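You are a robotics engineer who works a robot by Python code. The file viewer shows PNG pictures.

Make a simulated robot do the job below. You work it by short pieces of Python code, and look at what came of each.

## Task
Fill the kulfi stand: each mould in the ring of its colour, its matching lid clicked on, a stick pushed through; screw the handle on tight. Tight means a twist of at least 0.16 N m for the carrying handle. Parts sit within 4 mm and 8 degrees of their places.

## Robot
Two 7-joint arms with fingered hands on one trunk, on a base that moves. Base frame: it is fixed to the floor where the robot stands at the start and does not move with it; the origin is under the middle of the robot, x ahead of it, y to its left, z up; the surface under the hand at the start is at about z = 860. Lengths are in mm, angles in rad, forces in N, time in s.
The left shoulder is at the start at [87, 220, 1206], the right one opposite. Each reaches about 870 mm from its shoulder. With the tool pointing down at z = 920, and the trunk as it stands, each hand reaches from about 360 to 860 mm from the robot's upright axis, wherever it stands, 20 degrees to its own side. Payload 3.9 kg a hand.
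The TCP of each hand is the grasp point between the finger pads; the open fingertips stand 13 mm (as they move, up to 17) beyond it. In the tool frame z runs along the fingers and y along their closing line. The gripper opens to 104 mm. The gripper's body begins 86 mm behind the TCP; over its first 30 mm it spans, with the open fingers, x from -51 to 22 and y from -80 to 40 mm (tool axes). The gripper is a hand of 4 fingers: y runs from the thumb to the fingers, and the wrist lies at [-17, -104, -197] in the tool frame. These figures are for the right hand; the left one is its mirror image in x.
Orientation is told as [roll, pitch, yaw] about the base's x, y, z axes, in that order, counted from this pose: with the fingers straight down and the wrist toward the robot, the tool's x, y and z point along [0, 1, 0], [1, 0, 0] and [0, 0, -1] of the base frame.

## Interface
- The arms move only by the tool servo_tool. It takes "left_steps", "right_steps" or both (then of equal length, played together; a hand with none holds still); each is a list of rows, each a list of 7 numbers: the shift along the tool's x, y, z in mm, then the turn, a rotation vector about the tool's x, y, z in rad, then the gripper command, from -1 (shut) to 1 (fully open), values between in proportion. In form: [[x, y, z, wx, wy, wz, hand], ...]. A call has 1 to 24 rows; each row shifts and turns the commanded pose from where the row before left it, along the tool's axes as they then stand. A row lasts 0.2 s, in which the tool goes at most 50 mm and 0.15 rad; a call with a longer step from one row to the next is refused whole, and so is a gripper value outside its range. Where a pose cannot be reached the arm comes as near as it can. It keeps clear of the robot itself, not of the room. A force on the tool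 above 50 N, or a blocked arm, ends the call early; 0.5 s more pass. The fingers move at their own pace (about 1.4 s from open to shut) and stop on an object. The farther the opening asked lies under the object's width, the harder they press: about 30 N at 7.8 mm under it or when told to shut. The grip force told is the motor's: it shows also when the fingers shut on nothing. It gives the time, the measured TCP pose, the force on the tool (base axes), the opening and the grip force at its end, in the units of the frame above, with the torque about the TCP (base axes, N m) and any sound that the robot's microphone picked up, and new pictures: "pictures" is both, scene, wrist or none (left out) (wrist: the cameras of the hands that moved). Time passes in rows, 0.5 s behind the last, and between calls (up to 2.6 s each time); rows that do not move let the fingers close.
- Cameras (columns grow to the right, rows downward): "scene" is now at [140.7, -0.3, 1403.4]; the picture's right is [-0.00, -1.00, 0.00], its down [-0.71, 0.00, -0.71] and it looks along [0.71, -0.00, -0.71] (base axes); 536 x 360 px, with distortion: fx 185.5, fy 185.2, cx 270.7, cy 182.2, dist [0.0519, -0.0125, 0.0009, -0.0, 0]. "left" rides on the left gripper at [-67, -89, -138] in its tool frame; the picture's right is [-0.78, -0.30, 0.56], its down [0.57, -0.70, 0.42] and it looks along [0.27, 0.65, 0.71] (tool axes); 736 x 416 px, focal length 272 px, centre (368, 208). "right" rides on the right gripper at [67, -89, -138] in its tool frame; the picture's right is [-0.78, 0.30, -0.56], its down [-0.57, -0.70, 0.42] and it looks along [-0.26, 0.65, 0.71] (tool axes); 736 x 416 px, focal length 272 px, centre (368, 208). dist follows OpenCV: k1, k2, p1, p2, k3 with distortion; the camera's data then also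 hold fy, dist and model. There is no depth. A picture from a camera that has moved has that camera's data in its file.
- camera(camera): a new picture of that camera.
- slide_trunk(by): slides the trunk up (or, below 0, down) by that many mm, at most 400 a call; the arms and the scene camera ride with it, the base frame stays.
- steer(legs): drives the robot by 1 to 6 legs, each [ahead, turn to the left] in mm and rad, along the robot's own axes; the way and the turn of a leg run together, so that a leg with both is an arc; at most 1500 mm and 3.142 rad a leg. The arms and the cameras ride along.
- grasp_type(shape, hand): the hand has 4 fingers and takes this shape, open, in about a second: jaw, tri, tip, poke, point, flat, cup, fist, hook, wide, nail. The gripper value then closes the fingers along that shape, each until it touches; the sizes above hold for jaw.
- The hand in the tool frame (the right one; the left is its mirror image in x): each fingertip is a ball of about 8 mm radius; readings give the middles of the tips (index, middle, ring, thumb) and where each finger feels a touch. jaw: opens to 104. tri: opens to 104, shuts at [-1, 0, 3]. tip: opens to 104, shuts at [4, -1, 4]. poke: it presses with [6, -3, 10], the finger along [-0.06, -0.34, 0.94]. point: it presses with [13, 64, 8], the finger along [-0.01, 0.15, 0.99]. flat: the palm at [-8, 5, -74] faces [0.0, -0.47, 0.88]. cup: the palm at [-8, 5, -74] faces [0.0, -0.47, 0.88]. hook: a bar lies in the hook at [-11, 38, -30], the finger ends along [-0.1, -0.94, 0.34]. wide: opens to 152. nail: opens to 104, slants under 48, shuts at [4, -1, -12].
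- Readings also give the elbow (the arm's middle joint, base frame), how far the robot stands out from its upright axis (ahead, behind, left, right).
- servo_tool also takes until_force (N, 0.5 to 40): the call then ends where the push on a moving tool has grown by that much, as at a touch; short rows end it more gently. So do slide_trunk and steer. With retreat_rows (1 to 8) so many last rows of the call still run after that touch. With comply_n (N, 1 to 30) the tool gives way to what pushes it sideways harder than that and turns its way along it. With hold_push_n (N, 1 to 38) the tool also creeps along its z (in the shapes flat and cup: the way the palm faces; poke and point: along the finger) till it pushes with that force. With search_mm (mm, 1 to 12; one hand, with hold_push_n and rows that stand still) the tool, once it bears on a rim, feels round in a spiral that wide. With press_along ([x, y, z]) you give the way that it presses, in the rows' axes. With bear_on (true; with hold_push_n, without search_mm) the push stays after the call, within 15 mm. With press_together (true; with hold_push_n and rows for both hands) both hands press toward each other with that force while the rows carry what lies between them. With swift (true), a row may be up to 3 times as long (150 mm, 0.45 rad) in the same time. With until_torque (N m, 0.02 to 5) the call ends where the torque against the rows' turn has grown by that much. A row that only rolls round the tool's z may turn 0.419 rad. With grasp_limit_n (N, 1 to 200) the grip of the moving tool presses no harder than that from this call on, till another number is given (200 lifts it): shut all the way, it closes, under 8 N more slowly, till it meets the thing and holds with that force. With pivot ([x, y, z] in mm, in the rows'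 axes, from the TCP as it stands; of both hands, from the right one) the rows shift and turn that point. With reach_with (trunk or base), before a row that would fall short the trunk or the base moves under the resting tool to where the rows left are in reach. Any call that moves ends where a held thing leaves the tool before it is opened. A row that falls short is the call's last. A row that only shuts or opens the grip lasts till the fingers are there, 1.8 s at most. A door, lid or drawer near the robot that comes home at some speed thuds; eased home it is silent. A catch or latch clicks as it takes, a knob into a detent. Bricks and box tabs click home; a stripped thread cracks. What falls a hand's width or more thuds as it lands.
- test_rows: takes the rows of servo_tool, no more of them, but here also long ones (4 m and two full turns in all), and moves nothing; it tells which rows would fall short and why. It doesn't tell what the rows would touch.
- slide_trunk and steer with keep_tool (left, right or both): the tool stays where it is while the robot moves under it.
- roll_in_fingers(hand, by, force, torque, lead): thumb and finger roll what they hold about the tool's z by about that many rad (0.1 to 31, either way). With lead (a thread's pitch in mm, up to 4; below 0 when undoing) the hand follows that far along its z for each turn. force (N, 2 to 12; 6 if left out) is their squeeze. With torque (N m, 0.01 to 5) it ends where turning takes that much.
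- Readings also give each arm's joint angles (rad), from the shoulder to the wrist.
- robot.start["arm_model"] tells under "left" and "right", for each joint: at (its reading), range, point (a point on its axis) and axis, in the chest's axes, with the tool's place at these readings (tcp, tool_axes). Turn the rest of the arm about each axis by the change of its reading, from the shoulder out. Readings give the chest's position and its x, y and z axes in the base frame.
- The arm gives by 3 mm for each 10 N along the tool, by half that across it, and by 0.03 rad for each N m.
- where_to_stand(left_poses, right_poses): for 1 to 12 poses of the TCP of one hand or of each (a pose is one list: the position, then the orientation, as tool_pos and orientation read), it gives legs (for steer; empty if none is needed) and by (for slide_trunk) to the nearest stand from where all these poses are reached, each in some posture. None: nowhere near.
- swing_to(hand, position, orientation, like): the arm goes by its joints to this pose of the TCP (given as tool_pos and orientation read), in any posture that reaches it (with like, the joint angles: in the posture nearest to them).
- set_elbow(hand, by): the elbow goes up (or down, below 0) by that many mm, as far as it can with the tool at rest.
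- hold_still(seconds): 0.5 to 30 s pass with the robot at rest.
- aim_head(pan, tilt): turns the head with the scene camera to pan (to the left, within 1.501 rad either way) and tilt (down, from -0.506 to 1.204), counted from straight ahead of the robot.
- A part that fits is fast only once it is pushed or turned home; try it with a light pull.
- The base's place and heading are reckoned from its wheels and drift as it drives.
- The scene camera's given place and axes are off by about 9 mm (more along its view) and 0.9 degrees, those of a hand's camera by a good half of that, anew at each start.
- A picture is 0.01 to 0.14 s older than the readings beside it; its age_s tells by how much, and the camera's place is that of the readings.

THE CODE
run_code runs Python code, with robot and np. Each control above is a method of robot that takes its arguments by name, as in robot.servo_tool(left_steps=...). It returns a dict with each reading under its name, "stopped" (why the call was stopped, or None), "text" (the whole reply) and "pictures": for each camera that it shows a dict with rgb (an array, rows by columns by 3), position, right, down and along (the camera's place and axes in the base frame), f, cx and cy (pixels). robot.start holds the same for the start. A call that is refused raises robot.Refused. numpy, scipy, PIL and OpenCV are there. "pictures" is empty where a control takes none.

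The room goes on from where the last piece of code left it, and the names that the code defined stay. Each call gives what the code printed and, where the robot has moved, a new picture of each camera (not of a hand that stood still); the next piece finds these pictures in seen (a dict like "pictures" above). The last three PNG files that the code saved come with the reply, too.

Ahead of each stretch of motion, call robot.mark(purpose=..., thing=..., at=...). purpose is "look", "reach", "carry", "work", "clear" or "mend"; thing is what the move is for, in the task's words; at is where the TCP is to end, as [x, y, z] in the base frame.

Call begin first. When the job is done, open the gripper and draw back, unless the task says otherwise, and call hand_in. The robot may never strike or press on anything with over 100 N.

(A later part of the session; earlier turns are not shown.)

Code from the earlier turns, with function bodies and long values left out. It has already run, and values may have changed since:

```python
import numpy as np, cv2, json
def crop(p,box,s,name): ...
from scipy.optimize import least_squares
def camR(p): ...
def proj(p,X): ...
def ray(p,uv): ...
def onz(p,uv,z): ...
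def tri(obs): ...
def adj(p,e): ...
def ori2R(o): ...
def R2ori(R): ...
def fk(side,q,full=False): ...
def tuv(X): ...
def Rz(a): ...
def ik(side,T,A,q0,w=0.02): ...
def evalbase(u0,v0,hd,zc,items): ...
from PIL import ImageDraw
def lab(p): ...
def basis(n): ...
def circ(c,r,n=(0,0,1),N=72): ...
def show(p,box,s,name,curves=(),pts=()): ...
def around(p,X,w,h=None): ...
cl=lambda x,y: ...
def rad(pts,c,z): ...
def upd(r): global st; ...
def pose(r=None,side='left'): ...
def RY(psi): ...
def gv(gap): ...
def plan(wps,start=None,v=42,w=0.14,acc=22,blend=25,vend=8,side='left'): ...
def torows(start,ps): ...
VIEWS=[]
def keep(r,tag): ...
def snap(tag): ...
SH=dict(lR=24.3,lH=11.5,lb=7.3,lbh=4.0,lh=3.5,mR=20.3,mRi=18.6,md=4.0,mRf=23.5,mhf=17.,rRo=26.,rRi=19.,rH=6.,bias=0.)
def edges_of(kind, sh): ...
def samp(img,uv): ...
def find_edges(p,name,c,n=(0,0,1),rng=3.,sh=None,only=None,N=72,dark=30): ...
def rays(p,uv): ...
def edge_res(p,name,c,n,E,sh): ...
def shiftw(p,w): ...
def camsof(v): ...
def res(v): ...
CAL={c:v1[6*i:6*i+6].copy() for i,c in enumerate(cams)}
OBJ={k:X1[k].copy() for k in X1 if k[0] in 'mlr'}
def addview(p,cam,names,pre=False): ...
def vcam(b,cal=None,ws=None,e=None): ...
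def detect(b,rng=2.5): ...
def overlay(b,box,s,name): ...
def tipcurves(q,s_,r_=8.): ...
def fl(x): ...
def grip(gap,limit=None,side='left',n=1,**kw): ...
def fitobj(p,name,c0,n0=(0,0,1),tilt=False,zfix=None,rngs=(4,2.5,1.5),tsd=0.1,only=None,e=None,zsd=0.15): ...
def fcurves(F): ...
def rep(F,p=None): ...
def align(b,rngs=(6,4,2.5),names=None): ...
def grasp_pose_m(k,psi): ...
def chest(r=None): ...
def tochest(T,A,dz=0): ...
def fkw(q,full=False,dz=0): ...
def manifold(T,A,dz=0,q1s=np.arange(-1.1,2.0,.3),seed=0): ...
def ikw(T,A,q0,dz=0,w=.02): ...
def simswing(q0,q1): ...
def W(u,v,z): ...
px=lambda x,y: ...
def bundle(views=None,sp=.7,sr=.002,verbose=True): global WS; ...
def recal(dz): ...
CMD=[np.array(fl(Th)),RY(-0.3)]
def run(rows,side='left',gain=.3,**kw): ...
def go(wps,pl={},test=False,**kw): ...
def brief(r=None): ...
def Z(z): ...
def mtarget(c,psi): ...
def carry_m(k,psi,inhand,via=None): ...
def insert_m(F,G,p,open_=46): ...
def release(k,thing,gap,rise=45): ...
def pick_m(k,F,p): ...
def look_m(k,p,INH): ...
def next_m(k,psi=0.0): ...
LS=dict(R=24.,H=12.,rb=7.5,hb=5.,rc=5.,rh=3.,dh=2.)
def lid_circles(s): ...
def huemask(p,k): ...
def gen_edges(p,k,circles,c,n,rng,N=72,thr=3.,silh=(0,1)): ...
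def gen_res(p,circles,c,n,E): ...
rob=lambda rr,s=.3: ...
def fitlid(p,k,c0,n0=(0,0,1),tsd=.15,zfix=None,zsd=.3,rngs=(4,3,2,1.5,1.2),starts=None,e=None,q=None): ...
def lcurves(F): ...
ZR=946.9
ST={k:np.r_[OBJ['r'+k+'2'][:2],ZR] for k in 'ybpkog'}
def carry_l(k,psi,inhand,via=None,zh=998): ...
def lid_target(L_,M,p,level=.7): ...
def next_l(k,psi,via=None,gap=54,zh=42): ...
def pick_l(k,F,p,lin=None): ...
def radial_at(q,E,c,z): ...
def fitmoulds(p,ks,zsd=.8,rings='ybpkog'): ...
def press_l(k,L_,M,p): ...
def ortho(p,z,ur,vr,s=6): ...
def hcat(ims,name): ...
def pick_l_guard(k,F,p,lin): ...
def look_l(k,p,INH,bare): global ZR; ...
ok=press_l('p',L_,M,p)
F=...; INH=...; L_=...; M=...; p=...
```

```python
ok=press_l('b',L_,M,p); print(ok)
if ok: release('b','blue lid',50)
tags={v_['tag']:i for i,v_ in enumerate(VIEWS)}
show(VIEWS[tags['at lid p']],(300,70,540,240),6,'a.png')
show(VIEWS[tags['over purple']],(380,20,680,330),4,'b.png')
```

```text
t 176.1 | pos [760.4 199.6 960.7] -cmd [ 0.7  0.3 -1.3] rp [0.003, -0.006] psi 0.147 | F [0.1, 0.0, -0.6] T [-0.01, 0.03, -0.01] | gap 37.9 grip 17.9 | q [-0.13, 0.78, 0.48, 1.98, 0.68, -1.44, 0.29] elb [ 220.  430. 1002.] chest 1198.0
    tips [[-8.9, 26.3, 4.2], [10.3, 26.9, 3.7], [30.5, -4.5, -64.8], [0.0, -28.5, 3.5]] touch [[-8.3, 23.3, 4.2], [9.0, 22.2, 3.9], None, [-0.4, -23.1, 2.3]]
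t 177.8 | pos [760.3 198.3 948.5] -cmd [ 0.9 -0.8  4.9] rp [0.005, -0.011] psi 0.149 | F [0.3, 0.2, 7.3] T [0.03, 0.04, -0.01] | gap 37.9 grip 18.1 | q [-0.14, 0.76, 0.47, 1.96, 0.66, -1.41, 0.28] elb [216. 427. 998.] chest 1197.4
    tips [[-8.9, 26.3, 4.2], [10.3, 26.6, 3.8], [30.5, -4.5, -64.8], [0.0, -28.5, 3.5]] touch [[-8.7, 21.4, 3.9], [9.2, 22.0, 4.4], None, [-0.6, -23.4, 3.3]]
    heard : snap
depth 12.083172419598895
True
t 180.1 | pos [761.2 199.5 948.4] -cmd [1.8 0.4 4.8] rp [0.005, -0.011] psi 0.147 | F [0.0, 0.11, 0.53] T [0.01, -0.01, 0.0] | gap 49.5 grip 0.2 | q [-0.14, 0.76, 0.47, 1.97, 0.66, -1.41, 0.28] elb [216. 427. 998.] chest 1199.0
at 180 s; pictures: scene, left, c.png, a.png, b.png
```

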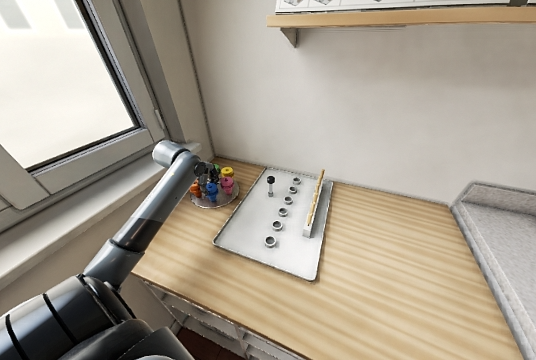

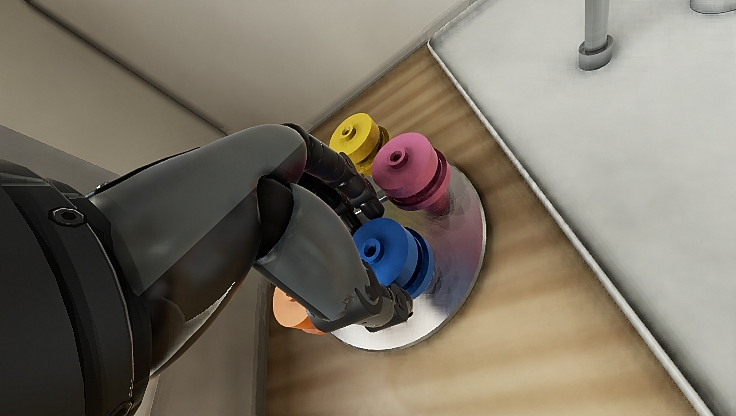

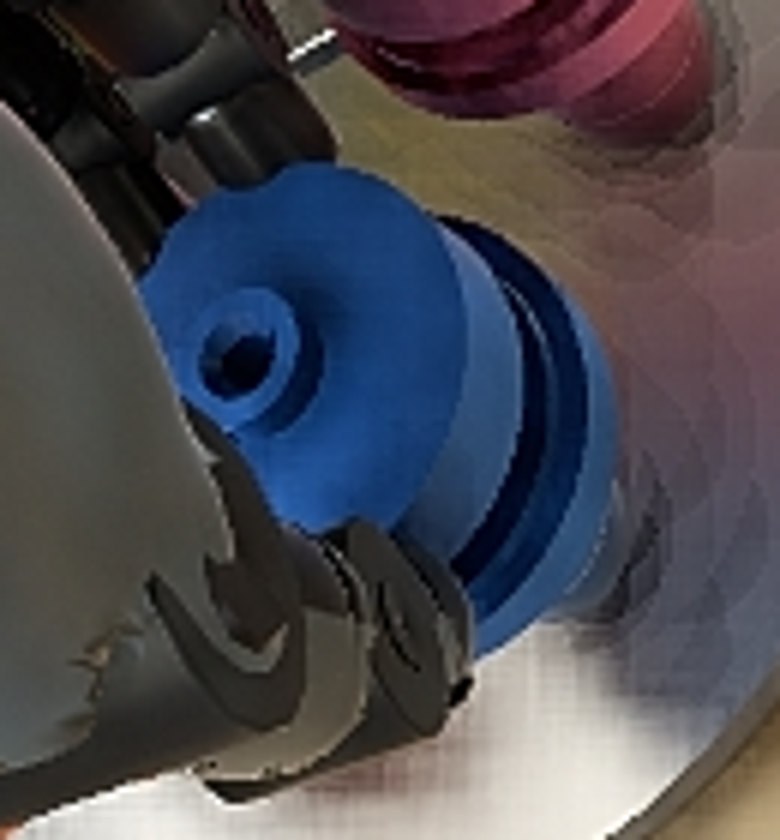

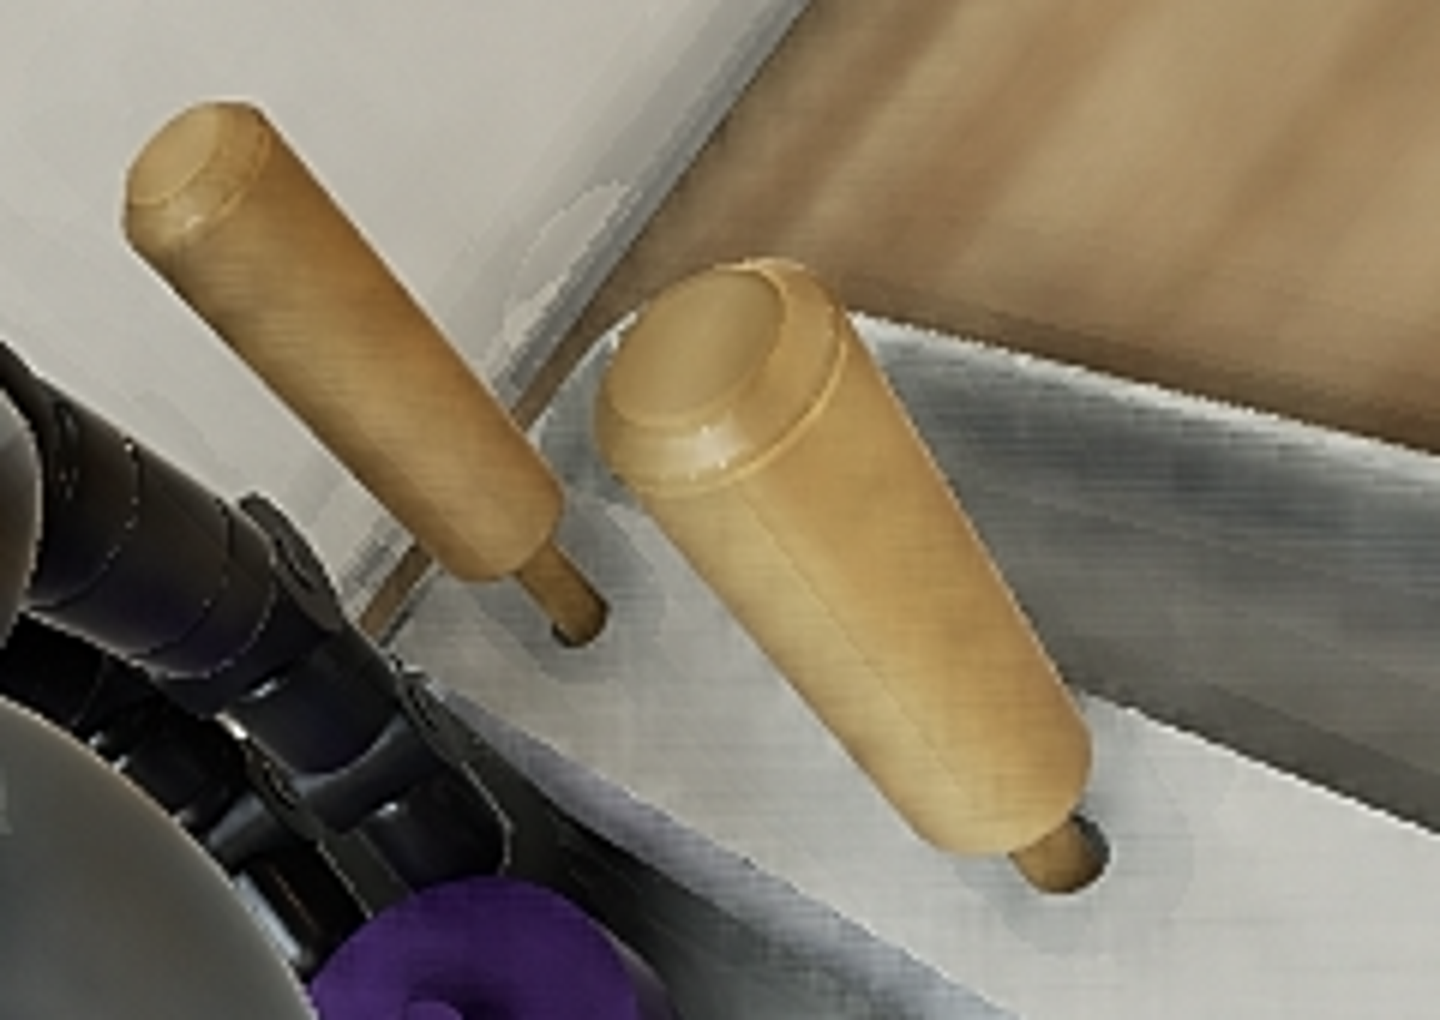

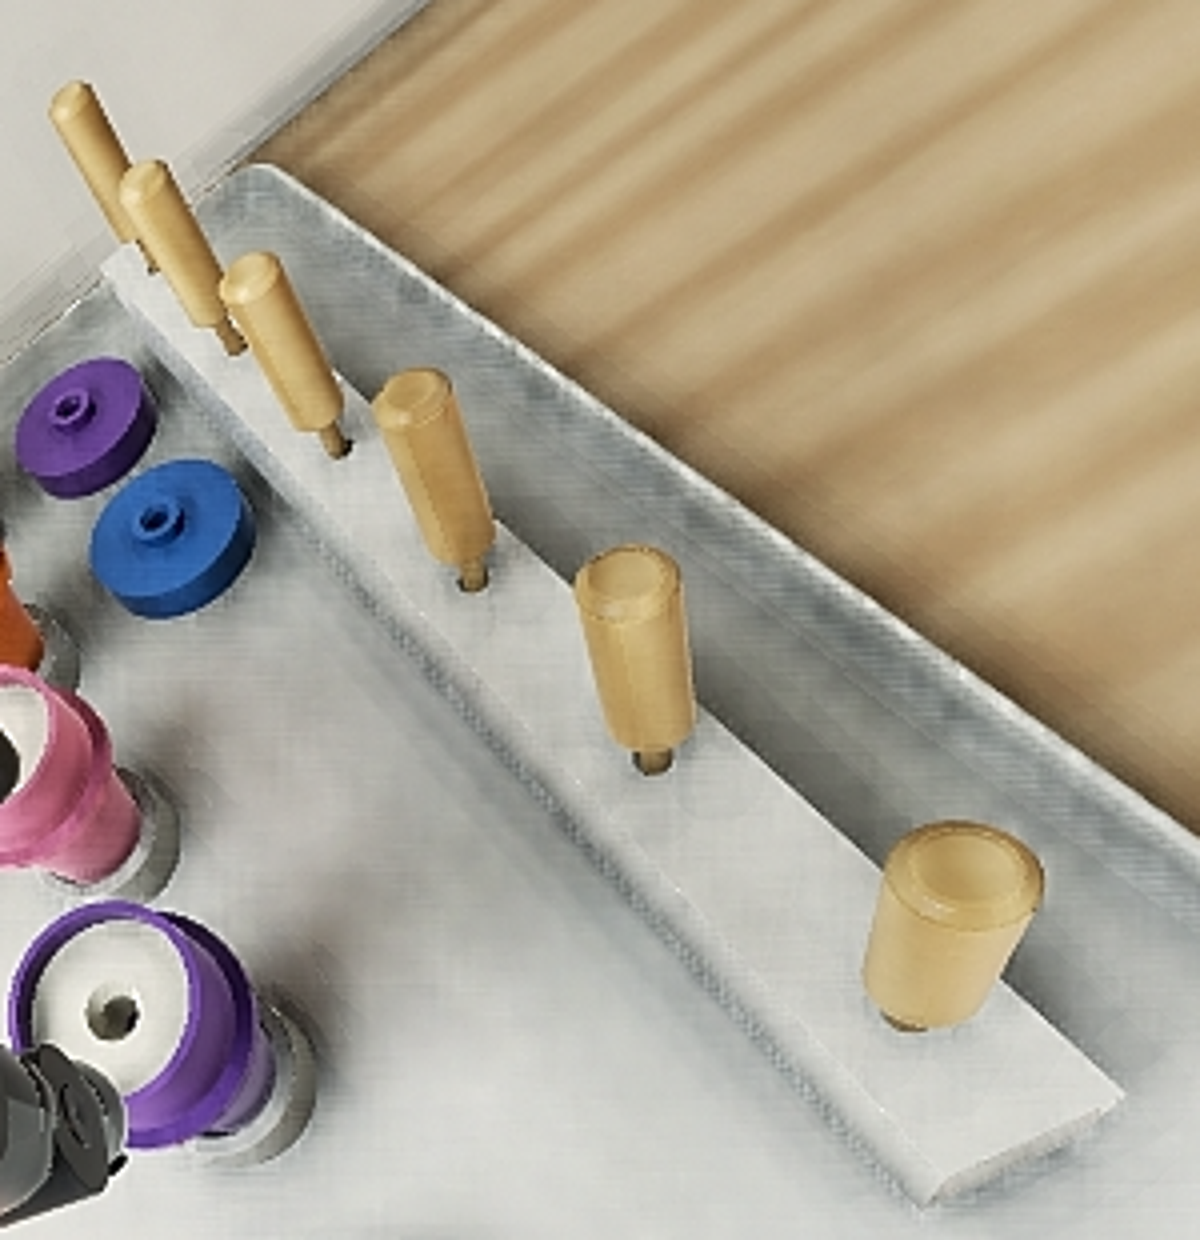

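```python
SH['lH']=12.5
def aligned(tag,names):
    b=dict(p=VIEWS[tags[tag]],cam='left',pre=False,names=names,e=np.zeros(6),E={}); align(b,(4,2.5,1.5)); return vcam(b)
Q={'at lid p':aligned('at lid p',['lb','lp']),'over purple':aligned('over purple',['lb','lp','mp','mk','mg','mo','ly']),'over lid b':aligned('over lid b',['lb']),'over blue':aligned('over blue',['mb','mp','lk','lo','lb','lp']),'over k':aligned('over k',['lb','lp','mk','mo','mg']),'over o':aligned('over o',['lb','lp','mo','mg']),'over g':aligned('over g',['lb','lp','mg','lg']),'over lid p':aligned('over lid p',['lb','lp']),'over yellow':aligned('over yellow',['my','mb','lk','ly']),'over lid o':aligned('over lid o',['lo','lb','lp'])}
cp=lambda o,s,x,y:np.array([o[0]+x/s-.5,o[1]+y/s-.5])
a=lambda x,y:(Q['at lid p'],cp((300,70),6,x,y)); b_=lambda x,y:(Q['over purple'],cp((380,20),4,x,y)); c_=lambda x,y:(Q['over lid b'],cp((260,120),4,x,y)); d_=lambda x,y:(Q['over blue'],cp((130,100),3,x,y))
for n_,o in [('top6',[a(183,155),b_(71,98)]),('top5',[a(694,347),b_(143,178),c_(498,175)]),('top4',[b_(249,273),c_(685,500)]),('top1',[b_(966,865),d_(1080,166)]),('top2',[b_(627,572),d_(935,98)]),('top3',[b_(413,390),d_(827,52)]),('hole5',[a(1065,853),b_(235,343),c_(693,363)]),('hole6',[a(580,620),c_(570,165)]),('hole4',[b_(340,447),c_(878,655)]),('hole2',[b_(653,758),d_(991,206)])]:
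    X,e=tri(o); print(n_,tuv(X),e)
```

```text
align [-0.52 -0.56 -2.8 ] [ 1.2 -0.5 -0.4] {'lb': 37}
align [ 0.98 -0.44 -2.14] [-0.4 -1.1  0.6] {'lb': 56, 'lp': 57, 'mp': 91, 'mk': 69, 'mg': 122, 'mo': 65, 'ly': 41}
align [-0.94 -0.42  0.46] [-1.2  1.9 -0.2] {'lb': 34}
align [-0.7   0.58 -0.09] [-0.6  1.   1.8] {'mb': 136, 'mp': 120, 'lk': 61, 'lo': 36, 'lb': 53, 'lp': 39}
align [-0.15  0.6  -0.2 ] [-0.3 -1.   0.3] {'lb': 39, 'lp': 47, 'mk': 81, 'mo': 83, 'mg': 67}
align [-2.47 -0.45  0.01] [ 0.6 -1.2  0.6] {'lb': 26, 'lp': 33, 'mo': 106, 'mg': 67}
align [-0.82  0.5   0.57] [1.6 0.6 2.7] {'lb': 31, 'lp': 36, 'mg': 84, 'lg': 23}
align [-1.14 -1.15 -0.22] [3.1 0.7 2.6] {'lb': 52, 'lp': 35}
align [-0.21 -1.74  0.78] [-0.  -0.7  2.3] {'my': 108, 'mb': 54, 'lk': 64, 'ly': 45}
align [ 0.52 -1.01 -0.71] [ 2.3 -0.5  3.9] {'lo': 37, 'lb': 49, 'lp': 58}
top6 [880.82  64.8  971.52] [[2.1, 1.5], [-0.6, -0.8]]
top5 [840.06  65.36 966.  ] [[1.0, 4.0], [-0.3, -1.3], [0.5, -0.2]]
top4 [790.48  65.25 962.81] [[-0.4, 0.0], [0.8, 0.1]]
top1 [629.78  61.43 963.01] [[-0.9, 0.3], [0.3, -0.3]]
top2 [683.4   61.14 963.19] [[0.1, -0.0], [-0.0, 0.0]]
top3 [737.2   61.32 962.14] [[-0.2, 0.1], [0.1, -0.1]]
hole5 [839.    64.14 908.87] [[-1.0, 0.7], [0.7, -0.5], [-0.4, 0.4]]
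hole6 [891.85  63.73 908.6 ] [[-0.6, -0.6], [0.3, 0.5]]
hole4 [786.77  64.04 907.14] [[0.5, -0.1], [-0.9, -0.0]]
hole2 [681.71  63.93 906.32] [[-0.1, 0.0], [0.0, -0.0]]
at 180 s; pictures: none, as the robot has not moved
```

```python
STK={1:W(629.8,61.5,962.6),2:W(683.4,61.3,962.6),3:W(737.2,61.4,962.6),4:W(790.3,64.5,962.6),5:W(843,65,962.6),6:W(896,64,962.6)}
def next_s(i,rise=50,gap=32,via=None):
    A=RY(0.0); Tg=STK[i]-Z(15); T0=CMD[0].copy()
    robot.mark(purpose="reach",thing="stick",at=fl(Tg))
    d=np.r_[(Tg-T0)[:2],0]; d/=np.linalg.norm(d); z1=T0[2]+rise
    wp=[(T0+Z(rise),None,None)]+(via or [])+[(np.r_[(Tg-d*30)[:2],1012],A,gv(gap)),(Tg+Z(45),A,None)]; pl=dict(blend=[18]+[30]*len(via or [])+[20])
    if not go(wp+[(Tg,A,None)],pl=dict(blend=25),test=True): return None
    r=go(wp,pl=pl,pictures='wrist'); brief(); return keep(r,'over s%d'%i)
p=next_s(1,rise=56)
show(p,(320,150,500,330),7,'a.png')
```

```text
14 every row is in reach
t 183.3 | pos [ 613.5 -166.9  993.2] -cmd [ 2.  -0.5  0.4] rp [-0.003, -0.003] psi 0.003 | F [0.5, -0.1, -0.3] T [-0.01, -0.02, 0.01] | gap 31.3 grip 0.0 | q [0.47, 0.64, -0.47, 2.18, 0.31, -1.81, 1.0] elb [364. 325. 999.] chest 1199.0
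at 183 s; pictures: scene, left, a.png
```

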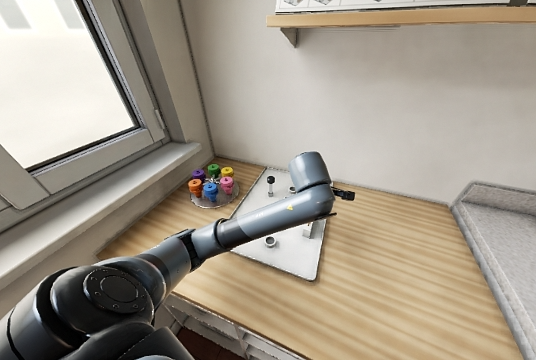

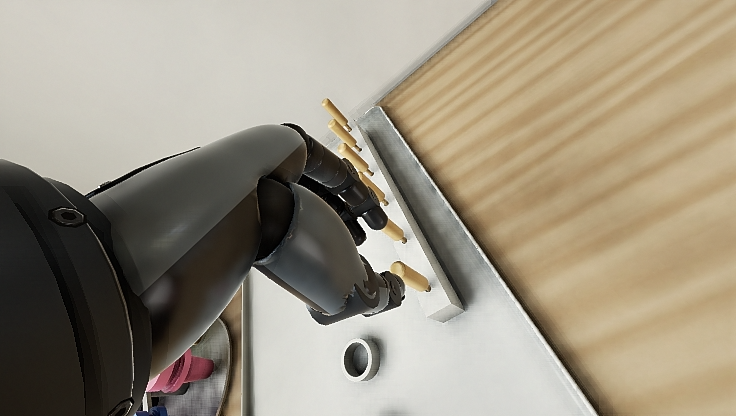

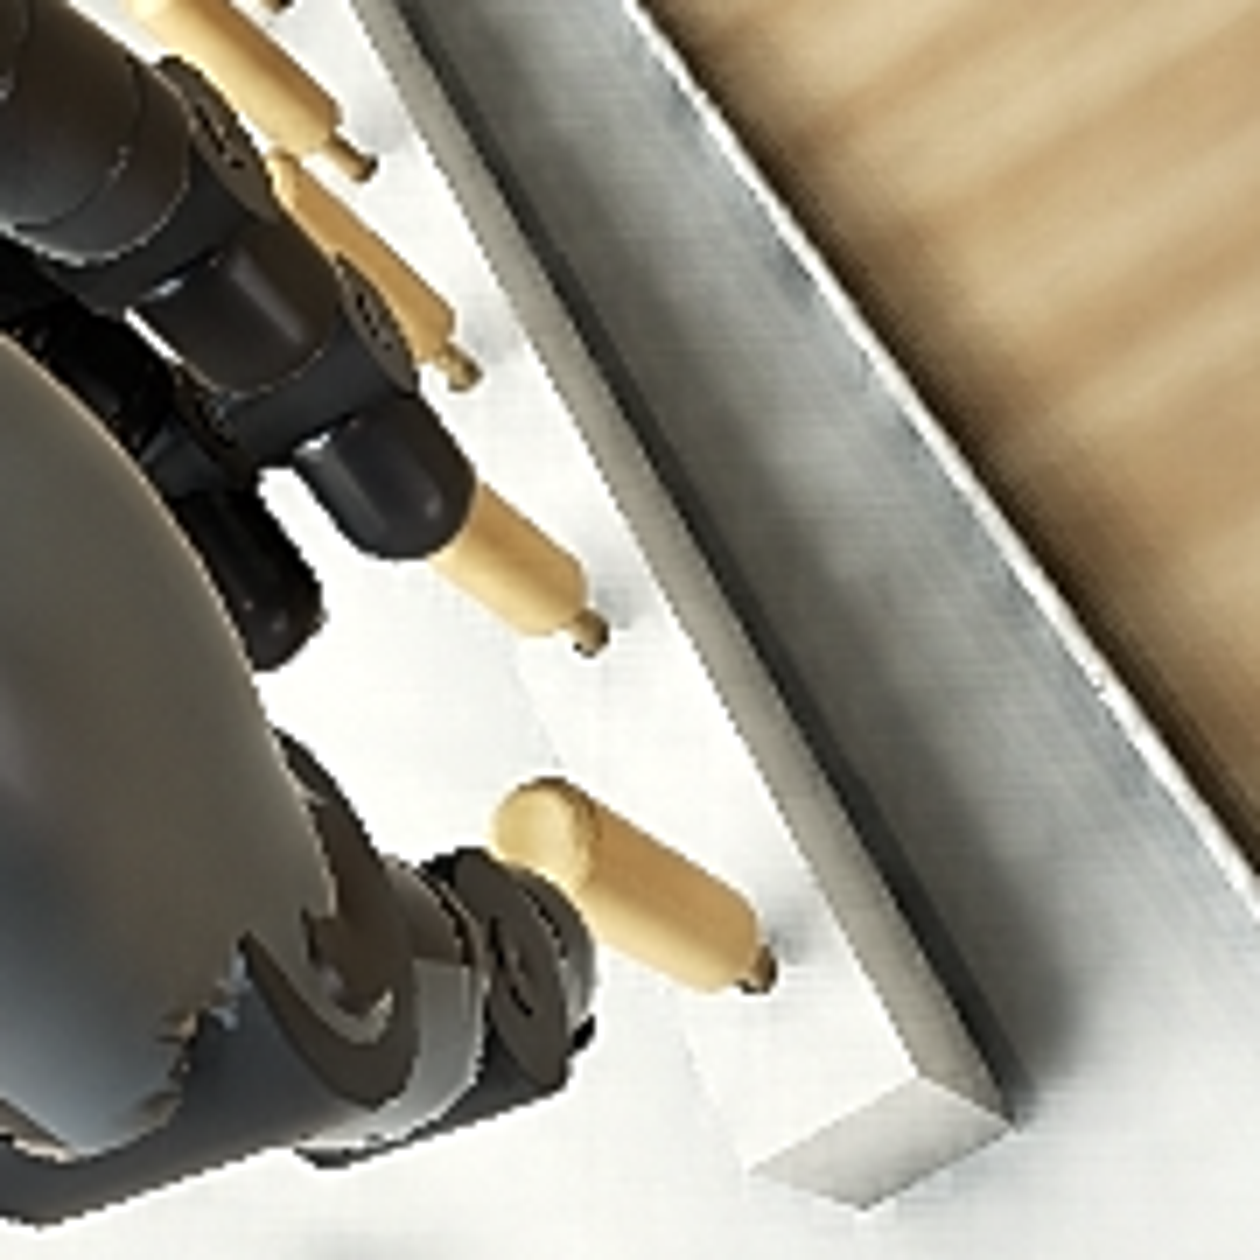

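```python
from scipy.spatial import ConvexHull
SS=dict(R=7.,r0=5.,ch=2.2,Lh=44.,c2=.7,rs=2.4,Lt=95.,rt=1.2,tl=3.)
def stick_pieces(s,short=None):
    P=[[(s['r0'],0),(s['R'],-s['ch']),(s['R'],-s['Lh']+s['c2']),(s['R']-s['c2'],-s['Lh'])]]
    P.append([(s['rs'],-s['Lh']+1),(s['rs'],-short)] if short else [(s['rs'],-s['Lh']+1),(s['rs'],-s['Lt']+s['tl']),(s['rt'],-s['Lt'])])
    return P
def hulls(q,P,c,n):
    n=np.array(n,float)/np.linalg.norm(n); out=[]
    for pc in P:
        uv=proj(q,np.concatenate([circ(c+n*dz,r_,n,40)[0] for r_,dz in pc])); h=ConvexHull(uv); out.append((h.equations,uv[h.vertices]))
    return out
def sdist(Hs,x): return np.min([(x@e[:,:2].T+e[:,2]).max(1) for e,_ in Hs],0)
def outline(Hs,step=1.):
    pts=[];nrs=[];ids=[]
    for j,(e,v_) in enumerate(Hs):
        v2=np.r_[v_,v_[:1]]; s=np.r_[0,np.cumsum(np.linalg.norm(np.diff(v2,axis=0),axis=1))]; t=np.arange(0,s[-1],step)
        x=np.c_[np.interp(t,s,v2[:,0]),np.interp(t,s,v2[:,1])]; nr=e[np.argmax(x@e[:,:2].T+e[:,2],1),:2]
        o=[h for i,h in enumerate(Hs) if i!=j]; ok=sdist(o,x)>1.2 if o else np.ones(len(x),bool)
        pts.append(x[ok]);nrs.append(nr[ok]);ids.append(np.full(ok.sum(),j))
    return np.concatenate(pts),np.concatenate(nrs),np.concatenate(ids)
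def tan_ok(v_): return (v_[2]>8+.12*v_[0]) and (-.1*v_[2]<v_[1]<.6*v_[2])
def sil_edges(q,Hs,rng,inside=tan_ok,thr=5,dark=14):
    Lb=lab(q); H,W_=Lb.shape[:2]; X,Nn,ids=outline(Hs); out=[]; ts=np.arange(-rng-1,rng+1.01,.25); tt=ts[2:-2]
    for x,nr,i in zip(X,Nn,ids):
        if not(4<x[0]<W_-5 and 4<x[1]<H-5): continue
        pts=x+np.outer(ts,nr); v_=np.stack([samp(Lb[...,j],pts) for j in range(3)],1); g=np.linalg.norm((v_[4:]-v_[:-4])*[.8,1,1],axis=1)
        j=np.argmax(g*np.exp(-tt**2/(2*rng**2)))
        if j<2 or j>len(g)-3 or g[j]<thr: continue
        sl=slice(max(0,j-3),j+4); w_=np.clip(g[sl]-0.6*g[j],0,None); e=x+nr*(w_*tt[sl]).sum()/w_.sum()
        vi=np.array([samp(Lb[...,k],(e-1.4*nr)[None])[0] for k in range(3)]); vo=np.array([samp(Lb[...,k],(e+2*nr)[None])[0] for k in range(3)])
        if not inside(vi) or vo[0]<dark: continue
        out.append((i,e[0],e[1]))
    return np.array(out).reshape(-1,3)
def fitstick(q,c0,n0=(0,0,1),short=None,csd=(3,3,.7),tsd=.05,rngs=(4,2.5,1.5,1.2),starts=((0,0),),dark=14):
    lab(q); P=stick_pieces(SS,short); best=None; c0=np.array(c0,float); t0=np.array(n0[:2])/n0[2]
    for dn in starts:
        x=np.r_[c0+np.r_[dn,0]*15,t0+dn]
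        for rng in rngs:
            E=sil_edges(q,hulls(q,P,x[:3],np.r_[x[3:],1]),rng,dark=dark)
            if len(E)<10: break
            f=lambda x: np.r_[rob(sdist(hulls(q,P,x[:3],np.r_[x[3:],1]),E[:,1:]),.3 if rng<2 else .7),(x[:3]-c0)/csd,(x[3:]-t0)/tsd]
            s=least_squares(f,x,x_scale=[1,1,1,.02,.02],max_nfev=20); x=s.x
        if len(E)<10: continue
        n=np.r_[x[3:],1]; n/=np.linalg.norm(n); Hs=hulls(q,P,x[:3],n); rr=sdist(Hs,E[:,1:]); sc=np.exp(-(rr/.35)**2).sum()
        if best is None or sc>best['score']: best=dict(c=x[:3],n=n,E=E,q=q,Hs=Hs,sd=np.sqrt(np.diag(np.linalg.pinv(s.jac.T@s.jac))),med=float(np.median(np.abs(rr))),name='stick',score=sc)
    return best
def showS(F,box,s,name,extra=()):
    im=show(F['q'],box,s,None,extra,[F['E'][:,1:3]]); d=ImageDraw.Draw(im)
    for u,v_ in outline(F['Hs'],1.5)[0]: u=(u+.5-round(box[0]))*s; v_=(v_+.5-round(box[1]))*s; d.ellipse([u-1,v_-1,u+1,v_+1],fill=(255,0,0))
    if name: im.save(name)
    return im
lab(p); qh=adj(p,CAL['left'])
sets=[(Q['over purple'],2),(Q['over purple'],3),(Q['over blue'],1),(Q['over blue'],2),(Q['over yellow'],1),(Q['over lid b'],5),(Q['over k'],3),(Q['over o'],4),(Q['over o'],5),(Q['over g'],6),(Q['over lid p'],6),(Q['over lid p'],5),(qh,1)]
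SN={i:np.zeros(2) for i in STK}
for it in range(3):
    Fs=[fitstick(q_,STK[i],np.r_[SN[i],1],short=55,csd=(2,2,1),tsd=.03,rngs=(4,2.5,1.5) if it==0 else (2,1.3)) for q_,i in sets]
    ks=['R','r0','ch','Lh','rs']; k0=np.array([SS[k] for k in ks])
    def f(x):
        P=stick_pieces({**SS,**dict(zip(ks,x[:5]))},55); r_=[(x[:5]-k0)/1.]
        for j,(F_,(q_,i)) in enumerate(zip(Fs,sets)):
            y=x[6+4*(i-1):10+4*(i-1)]; e=x[30+3*j:33+3*j]; r_.append(rob(sdist(hulls(q_,P,np.r_[y[:2],x[5]]+e,np.r_[y[2:],1]),F_['E'][:,1:]))); r_.append(e/.5)
        return np.concatenate(r_+[x[6:30].reshape(6,4)[:,2:].ravel()/.04])
    s=least_squares(f,np.r_[k0,STK[1][2],np.concatenate([np.r_[STK[i][:2],SN[i]] for i in STK]),np.zeros(3*len(sets))],x_scale='jac',max_nfev=12); x=s.x
    SS.update(zip(ks,map(float,x[:5])))
    for i in STK: STK[i]=np.r_[x[6+4*(i-1):8+4*(i-1)],x[5]]; SN[i]=x[8+4*(i-1):10+4*(i-1)]
print(SS)
for i in STK: print(i,tuv(STK[i]),np.degrees(SN[i]),tuv(STK[i]-55*np.r_[SN[i],1]))
for F_ in Fs: rep(F_)
hcat([showS(Fs[-1],(380,240,450,310),9,None),showS(Fs[0],(505,145,575,225),9,None)],'a.png')
```

```text
{'R': 6.367129432171336, 'r0': 6.054072552172551, 'ch': 0.40529434613535686, 'Lh': 42.98218490370728, 'c2': 0.7, 'rs': 2.4899390912873605, 'Lt': 95.0, 'rt': 1.2, 'tl': 3.0}
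1 [628.62  62.22 964.57] [-0.01 -0.78] [628.36  62.93 909.57]
2 [681.42  62.78 964.57] [-0.22 -0.54] [681.44  63.33 909.57]
3 [734.36  63.04 964.57] [-0.32 -0.61] [734.45  63.7  909.57]
4 [788.36  66.35 964.57] [0.82 0.61] [787.83  65.53 909.57]
5 [841.12  65.88 964.57] [0.78 0.48] [840.58  65.18 909.57]
6 [894.22  63.2  964.57] [ 0.4  -1.21] [893.45  64.15 909.57]
stick c [ 659.37 -183.53  964.78] tilt [-0.11 -0.63] sd [0.31 0.36 0.64] [0.24 0.26] n 130 med 0.14
stick c [ 709.09 -202.24  964.47] tilt [-0.07 -0.69] sd [0.55 0.45 0.67] [0.34 0.3 ] n 130 med 0.12
stick c [ 610.05 -164.88  964.45] tilt [-0.09 -0.62] sd [0.4  0.56 0.8 ] [0.34 0.46] n 107 med 0.17
stick c [ 659.7  -183.59  964.28] tilt [-0.61 -0.27] sd [0.62 0.63 0.8 ] [0.44 0.45] n 100 med 0.16
stick c [ 609.89 -164.85  964.54] tilt [ 0.06 -0.85] sd [0.7  0.79 0.74] [0.55 0.6 ] n 100 med 0.11
stick c [ 810.55 -237.48  963.85] tilt [1.14 0.55] sd [0.58 0.11 0.47] [0.46 0.13] n 166 med 0.16
stick c [ 709.06 -201.75  965.4 ] tilt [-0.42 -0.58] sd [0.22 0.32 0.61] [0.18 0.26] n 130 med 0.12
stick c [ 760.48 -217.8   965.66] tilt [0.74 0.75] sd [0.17 0.29 0.61] [0.15 0.22] n 131 med 0.13
stick c [ 809.85 -236.45  965.26] tilt [0.8 0.7] sd [0.41 0.39 0.66] [0.31 0.29] n 128 med 0.13
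stick c [ 858.71 -258.35  964.54] tilt [ 0.22 -1.01] sd [0.31 0.37 0.64] [0.24 0.28] n 131 med 0.10
stick c [ 858.32 -258.82  965.3 ] tilt [ 0.48 -1.25] sd [0.45 0.34 0.43] [0.37 0.29] n 168 med 0.14
stick c [ 809.41 -237.24  966.3 ] tilt [0.58 0.6 ] sd [0.17 0.19 0.34] [0.17 0.18] n 172 med 0.12
stick c [ 609.82 -165.74  964.11] tilt [-0.2  -0.89] sd [0.6  0.16 0.87] [0.49 0.25] n 82 med 0.15
at 183 s; pictures: a.png
```

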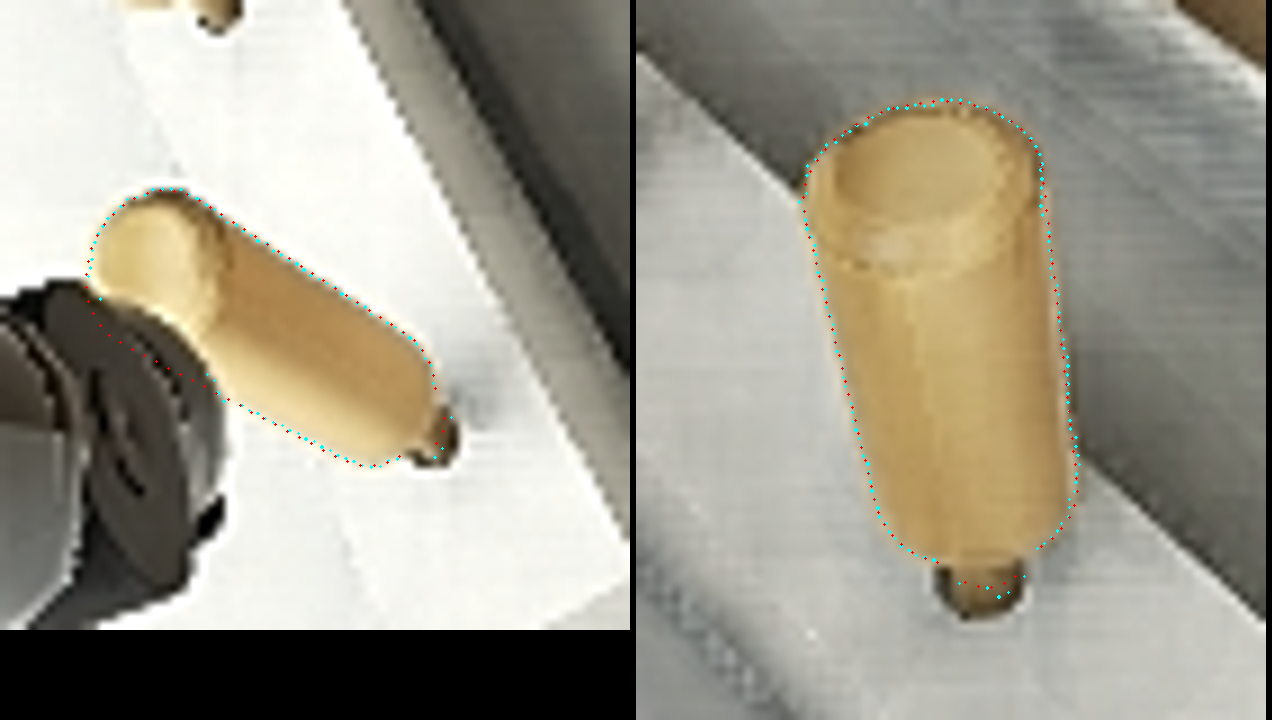

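```python
SIN=np.array([0.8,-1.0,-16.5])    # the stick's top in the tool frame
def look_s(i,p):
    lab(p); F=fitstick(adj(p,CAL['left']),STK[i],np.r_[SN[i],1],short=55,csd=(3,3,.6),tsd=.01); rep(F,p); print(STK[i]); return F
def pick_s(i,F,p):
    T,A=p['tool']; c=F['c']-F['n']*20+Z(20); Tg=c-A@SIN+(CMD[0]-T)*0.5; A=CMD[1]
    r=go([(Tg+Z(28),A,None),(Tg,None,gv(28))],pl=dict(v=20,vend=4,acc=12,blend=8)); brief()
    if np.linalg.norm(r['left_ft_force'])>3: print('contact!'); return None
    r=run([[0,0,0,0,0,0,-1]]*2,grasp_limit_n=12,pictures='wrist'); brief(); return keep(r,'holds s%d'%i)
F=look_s(1,p); p=pick_s(1,F,p)
F2=fitstick(adj(p,CAL['left']),F['c'],F['n'],short=57,csd=(3,3,.6),tsd=.05); rep(F2,p)
showS(F2,(340,200,450,320),9,'a.png')
```

```text
stick c [ 609.45 -165.8   964.21] tilt [-0.14 -0.84] sd [0.39 0.13 0.56] [0.36 0.23] n 84 med 0.16 in tool [-0.31 -4.27 28.98]
[ 609.74 -165.06  964.57]
t 184.8 | pos [ 608.6 -166.7  947.4] -cmd [-0.4 -0.2 -0.1] rp [-0.003, -0.003] psi 0.003 | F [0.1, 0.8, -0.6] T [-0.01, 0.02, 0.02] | gap 29.3 grip 0.0 | q [0.38, 0.64, -0.53, 2.15, 0.24, -1.7, 1.02] elb [346. 331. 987.] chest 1199.0
t 186.9 | pos [ 608.7 -166.9  947.5] -cmd [-0.3 -0.4  0. ] rp [-0.003, -0.003] psi 0.003 | F [-0.02, -0.05, 0.03] T [-0.02, -0.03, -0.01] | gap 5.9 grip 11.3 | q [0.38, 0.64, -0.53, 2.15, 0.24, -1.7, 1.02] elb [346. 331. 987.] chest 1199.0
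    tips [[-7.2, 4.7, 2.7], [10.8, 10.9, 2.5], [29.6, -7.0, -60.0], [0.5, -10.1, 1.6]] touch [[-1.3, 4.5, 2.3], [6.6, 7.6, 3.1], None, [1.0, -4.0, 1.4]]
stick c [ 608.36 -163.75  964.18] tilt [-0.83 -0.94] sd [0.66 0.22 0.59] [0.5  0.29] n 29 med 0.20 in tool [  2.77  -1.38 -16.7 ]
at 187 s; pictures: scene, left, a.png
```

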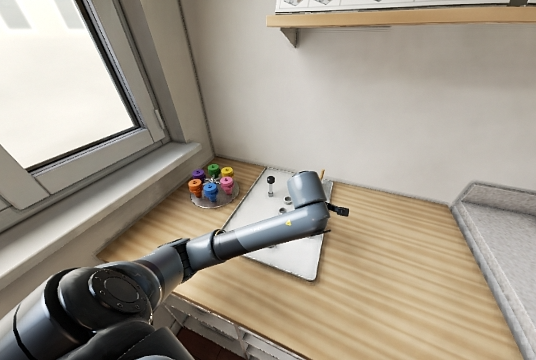

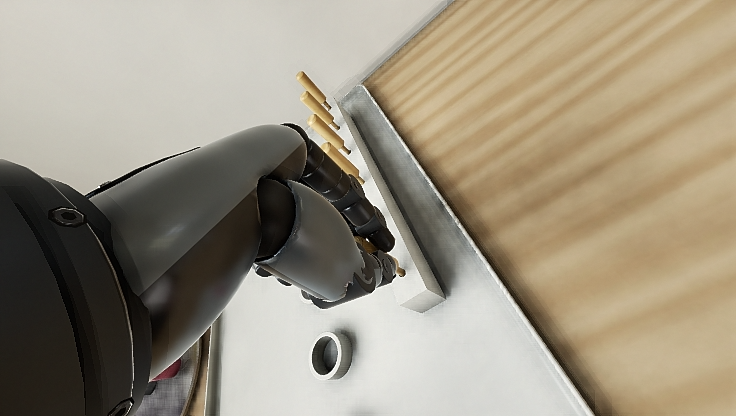

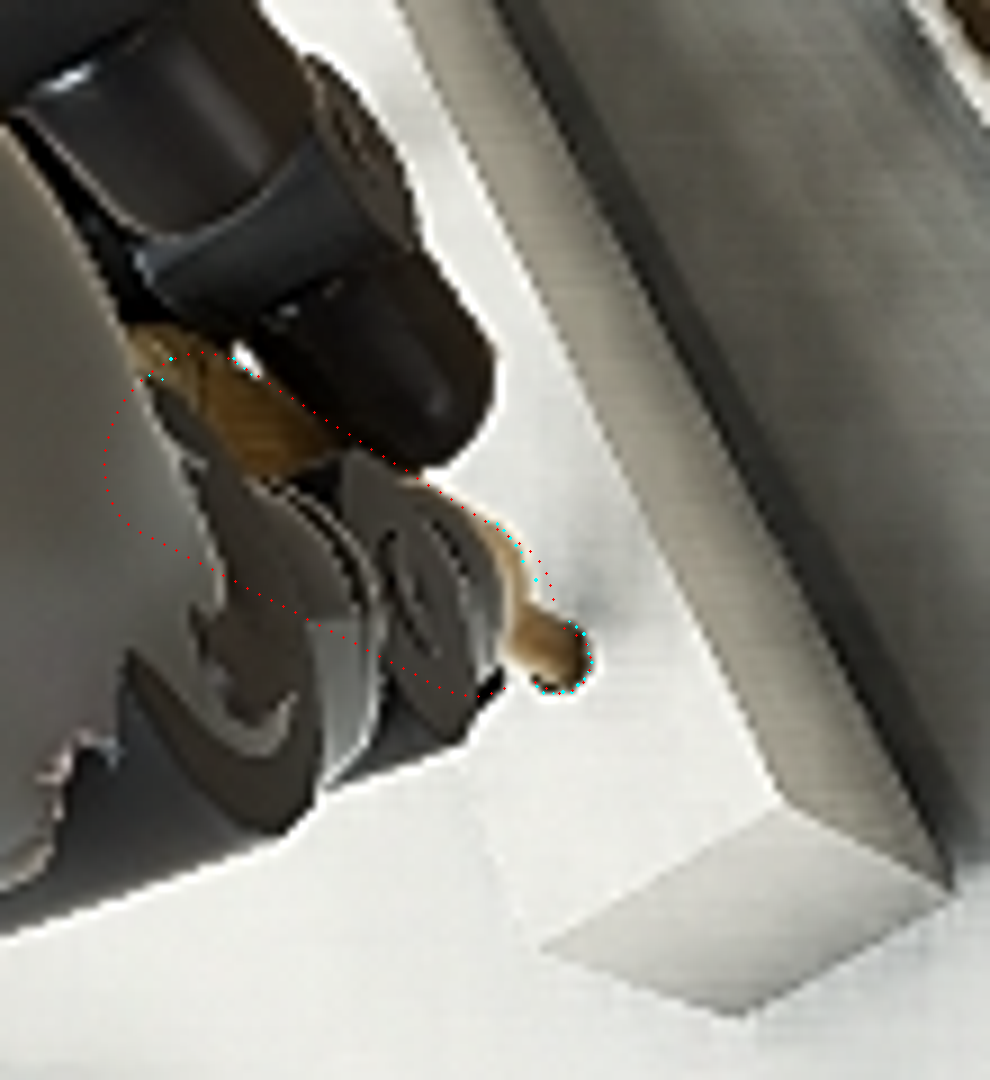

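```python
robot.mark(purpose="carry",thing="stick to the purple lid",at=fl(ST['p']+Z(40)))
T0=CMD[0].copy()
r=go([(T0+Z(62),None,None)],pl=dict(v=20,acc=8,vend=12),pictures='wrist'); brief(); p=keep(r,'s1 lifted')
T,A=p['tool']; q=adj(p,CAL['left'])
show(q,(340,200,470,330),9,'a.png',[T+np.outer(np.arange(0,100,5),A[:,2])+A@[3,0,0]])
```

```text
t 188.7 | pos [ 609.9 -166.4 1008.3] -cmd [ 0.6  0.1 -0.8] rp [-0.003, -0.003] psi 0.003 | F [0.0, 0.2, 0.2] T [0.01, 0.0, 0.04] | gap 5.1 grip 12.3 | q [0.5, 0.62, -0.45, 2.19, 0.32, -1.86, 0.99] elb [ 369.  317. 1002.] chest 1199.0
    tips [[-7.2, 4.7, 2.7], [11.0, 10.3, 4.2], [30.2, -4.1, -64.5], [0.5, -10.1, 1.6]] touch [[-1.8, 4.0, 2.6], [8.0, 7.4, 3.2], None, [2.1, -4.2, 3.8]]
at 189 s; pictures: scene, left, a.png
```

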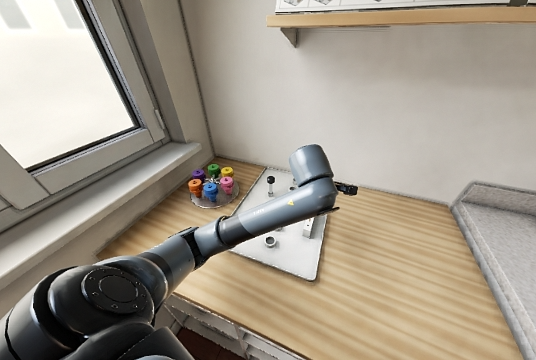

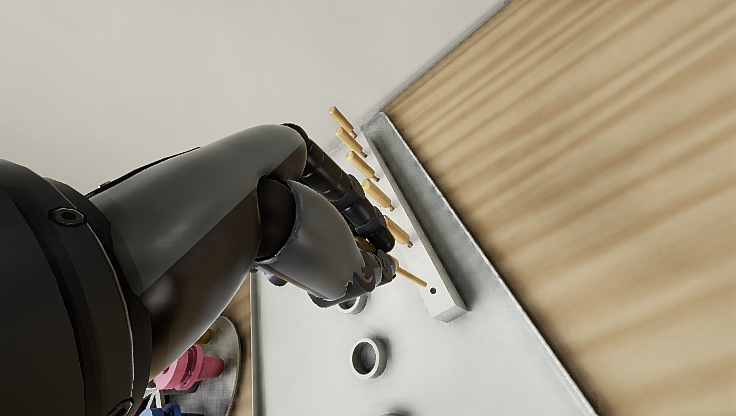

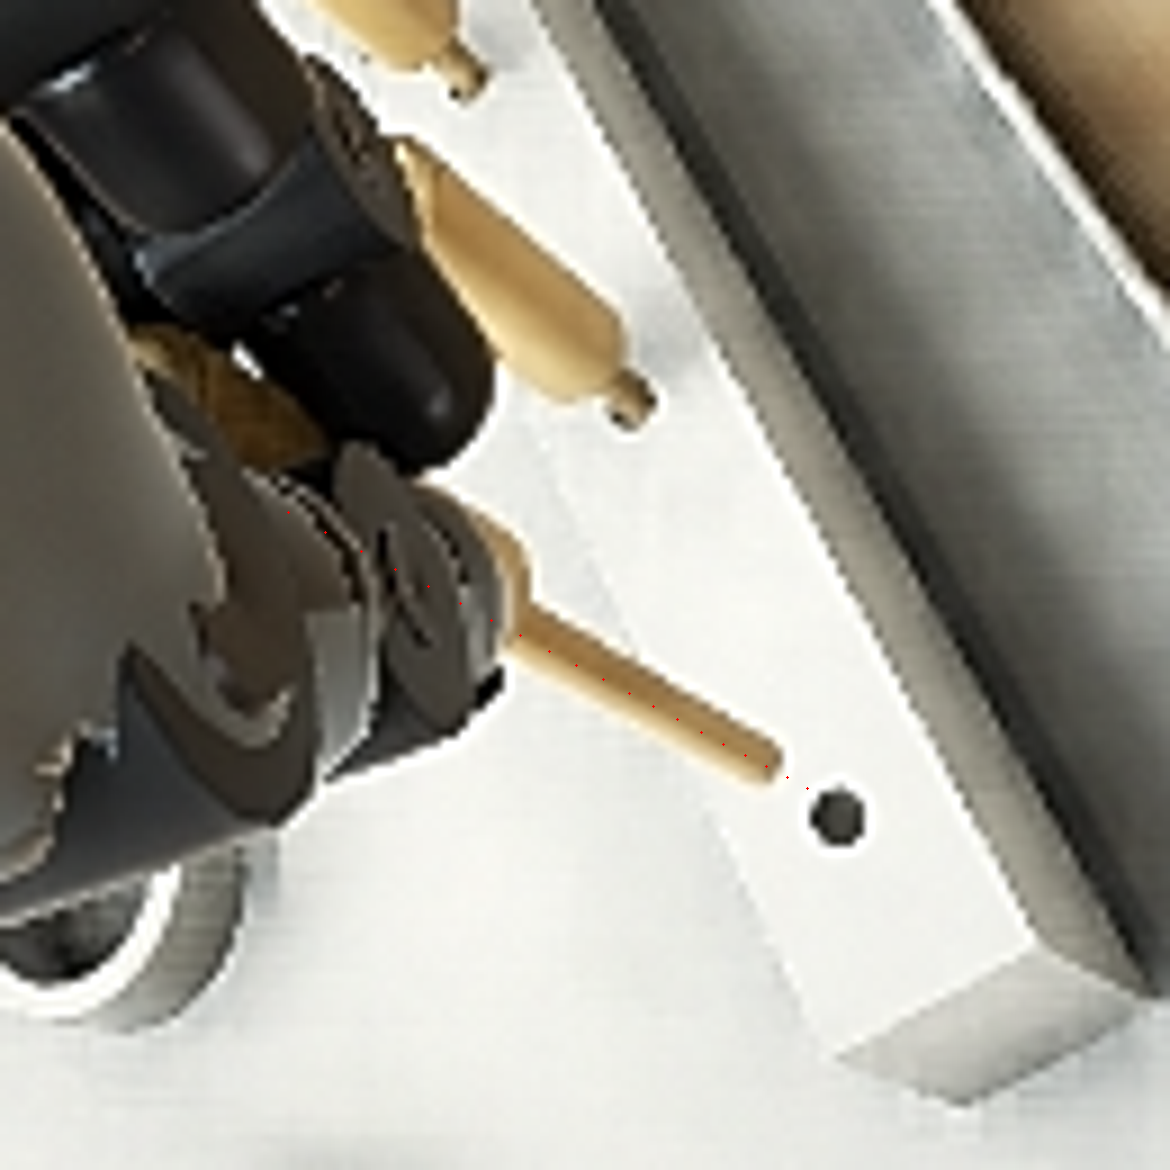

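```python
SS.update(Lt=100.,rt=2.0,tl=.6)
def fit_held(p,top0,n0=None,grasp=None,gsd=1.0,zsd=2.5,tsd=.035,rngs=(3,2,1.3,1.2),freeL=False):
    lab(p); q=adj(p,CAL['left']); T,A=p['tool']; c0=T+A@top0; n0=-A[:,2] if n0 is None else n0; x=np.r_[c0,n0[:2]/n0[2],SS['Lt']]; t0=x[3:5].copy()
    for rng in rngs:
        Hf=lambda x:hulls(q,stick_pieces({**SS,'Lt':x[5]}),x[:3],np.r_[x[3:5],1])
        E=sil_edges(q,Hf(x),rng,dark=25)
        def f(x):
            n=np.r_[x[3:5],1]; g=A.T@(x[:3]-n*(x[2]-(T[2]-3))-T)
            return np.r_[rob(sdist(Hf(x),E[:,1:]),.3 if rng<2 else .7),(g[:2]-(top0[:2] if grasp is None else grasp))/gsd,(x[2]-c0[2])/zsd,(x[3:5]-t0)/tsd,(x[5]-SS['Lt'])/(3 if freeL else .01)]
        s=least_squares(f,x,x_scale=[1,1,1,.02,.02,1],max_nfev=25); x=s.x
    n=np.r_[x[3:5],1]; n/=np.linalg.norm(n); Hs=Hf(x); cov=np.linalg.pinv(s.jac.T@s.jac); tip=x[:3]-n*x[5]
    J=np.c_[np.eye(3),-x[5]*np.eye(3)[:,:2],-n]
    F=dict(c=x[:3],n=n,E=E,q=q,Hs=Hs,sd=np.sqrt(np.diag(cov))[:5],med=float(np.median(np.abs(sdist(Hs,E[:,1:])))),name='stick',tip=tip,L=x[5])
    rep(F,p); print('   tip in tool',A.T@(tip-T),'sd',np.sqrt(np.diag(J@cov@J.T)),'L',round(x[5],1),'axis in tool',np.degrees(A.T@-n)[:2]); return F
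F=fit_held(p,np.array([4,1.5,-19.]),freeL=True)
showS(F,(340,210,450,310),12,'a.png')
F=fit_held(p,np.array([4,1.5,-19.]))
print('hole',tuv(onz(F['q'],cp((340,200),9,838,818),906)),'tip',tuv(F['tip']))
```

```text
stick c [ 612.61 -163.86 1023.21] tilt [-0.5  -0.07] sd [0.97 0.32 1.14] [0.75 0.31] n 79 med 0.29 in tool [  3.28   1.69 -14.92]
   tip in tool [ 4.02  2.17 87.92] sd [1.05 0.32 2.25] L 102.8 axis in tool [0.41 0.27]
stick c [ 613.02 -163.87 1024.37] tilt [0.82 0.17] sd [0.89 0.28 1.21] [0.35 0.21] n 80 med 0.32 in tool [  3.42   2.08 -16.08]
   tip in tool [ 2.94  0.53 83.91] sd [0.61 0.22 1.21] L 100.0 axis in tool [-0.28 -0.88]
hole [628.12  64.13 906.  ] tip [630.02  63.71 924.39]
at 189 s; pictures: a.png
```

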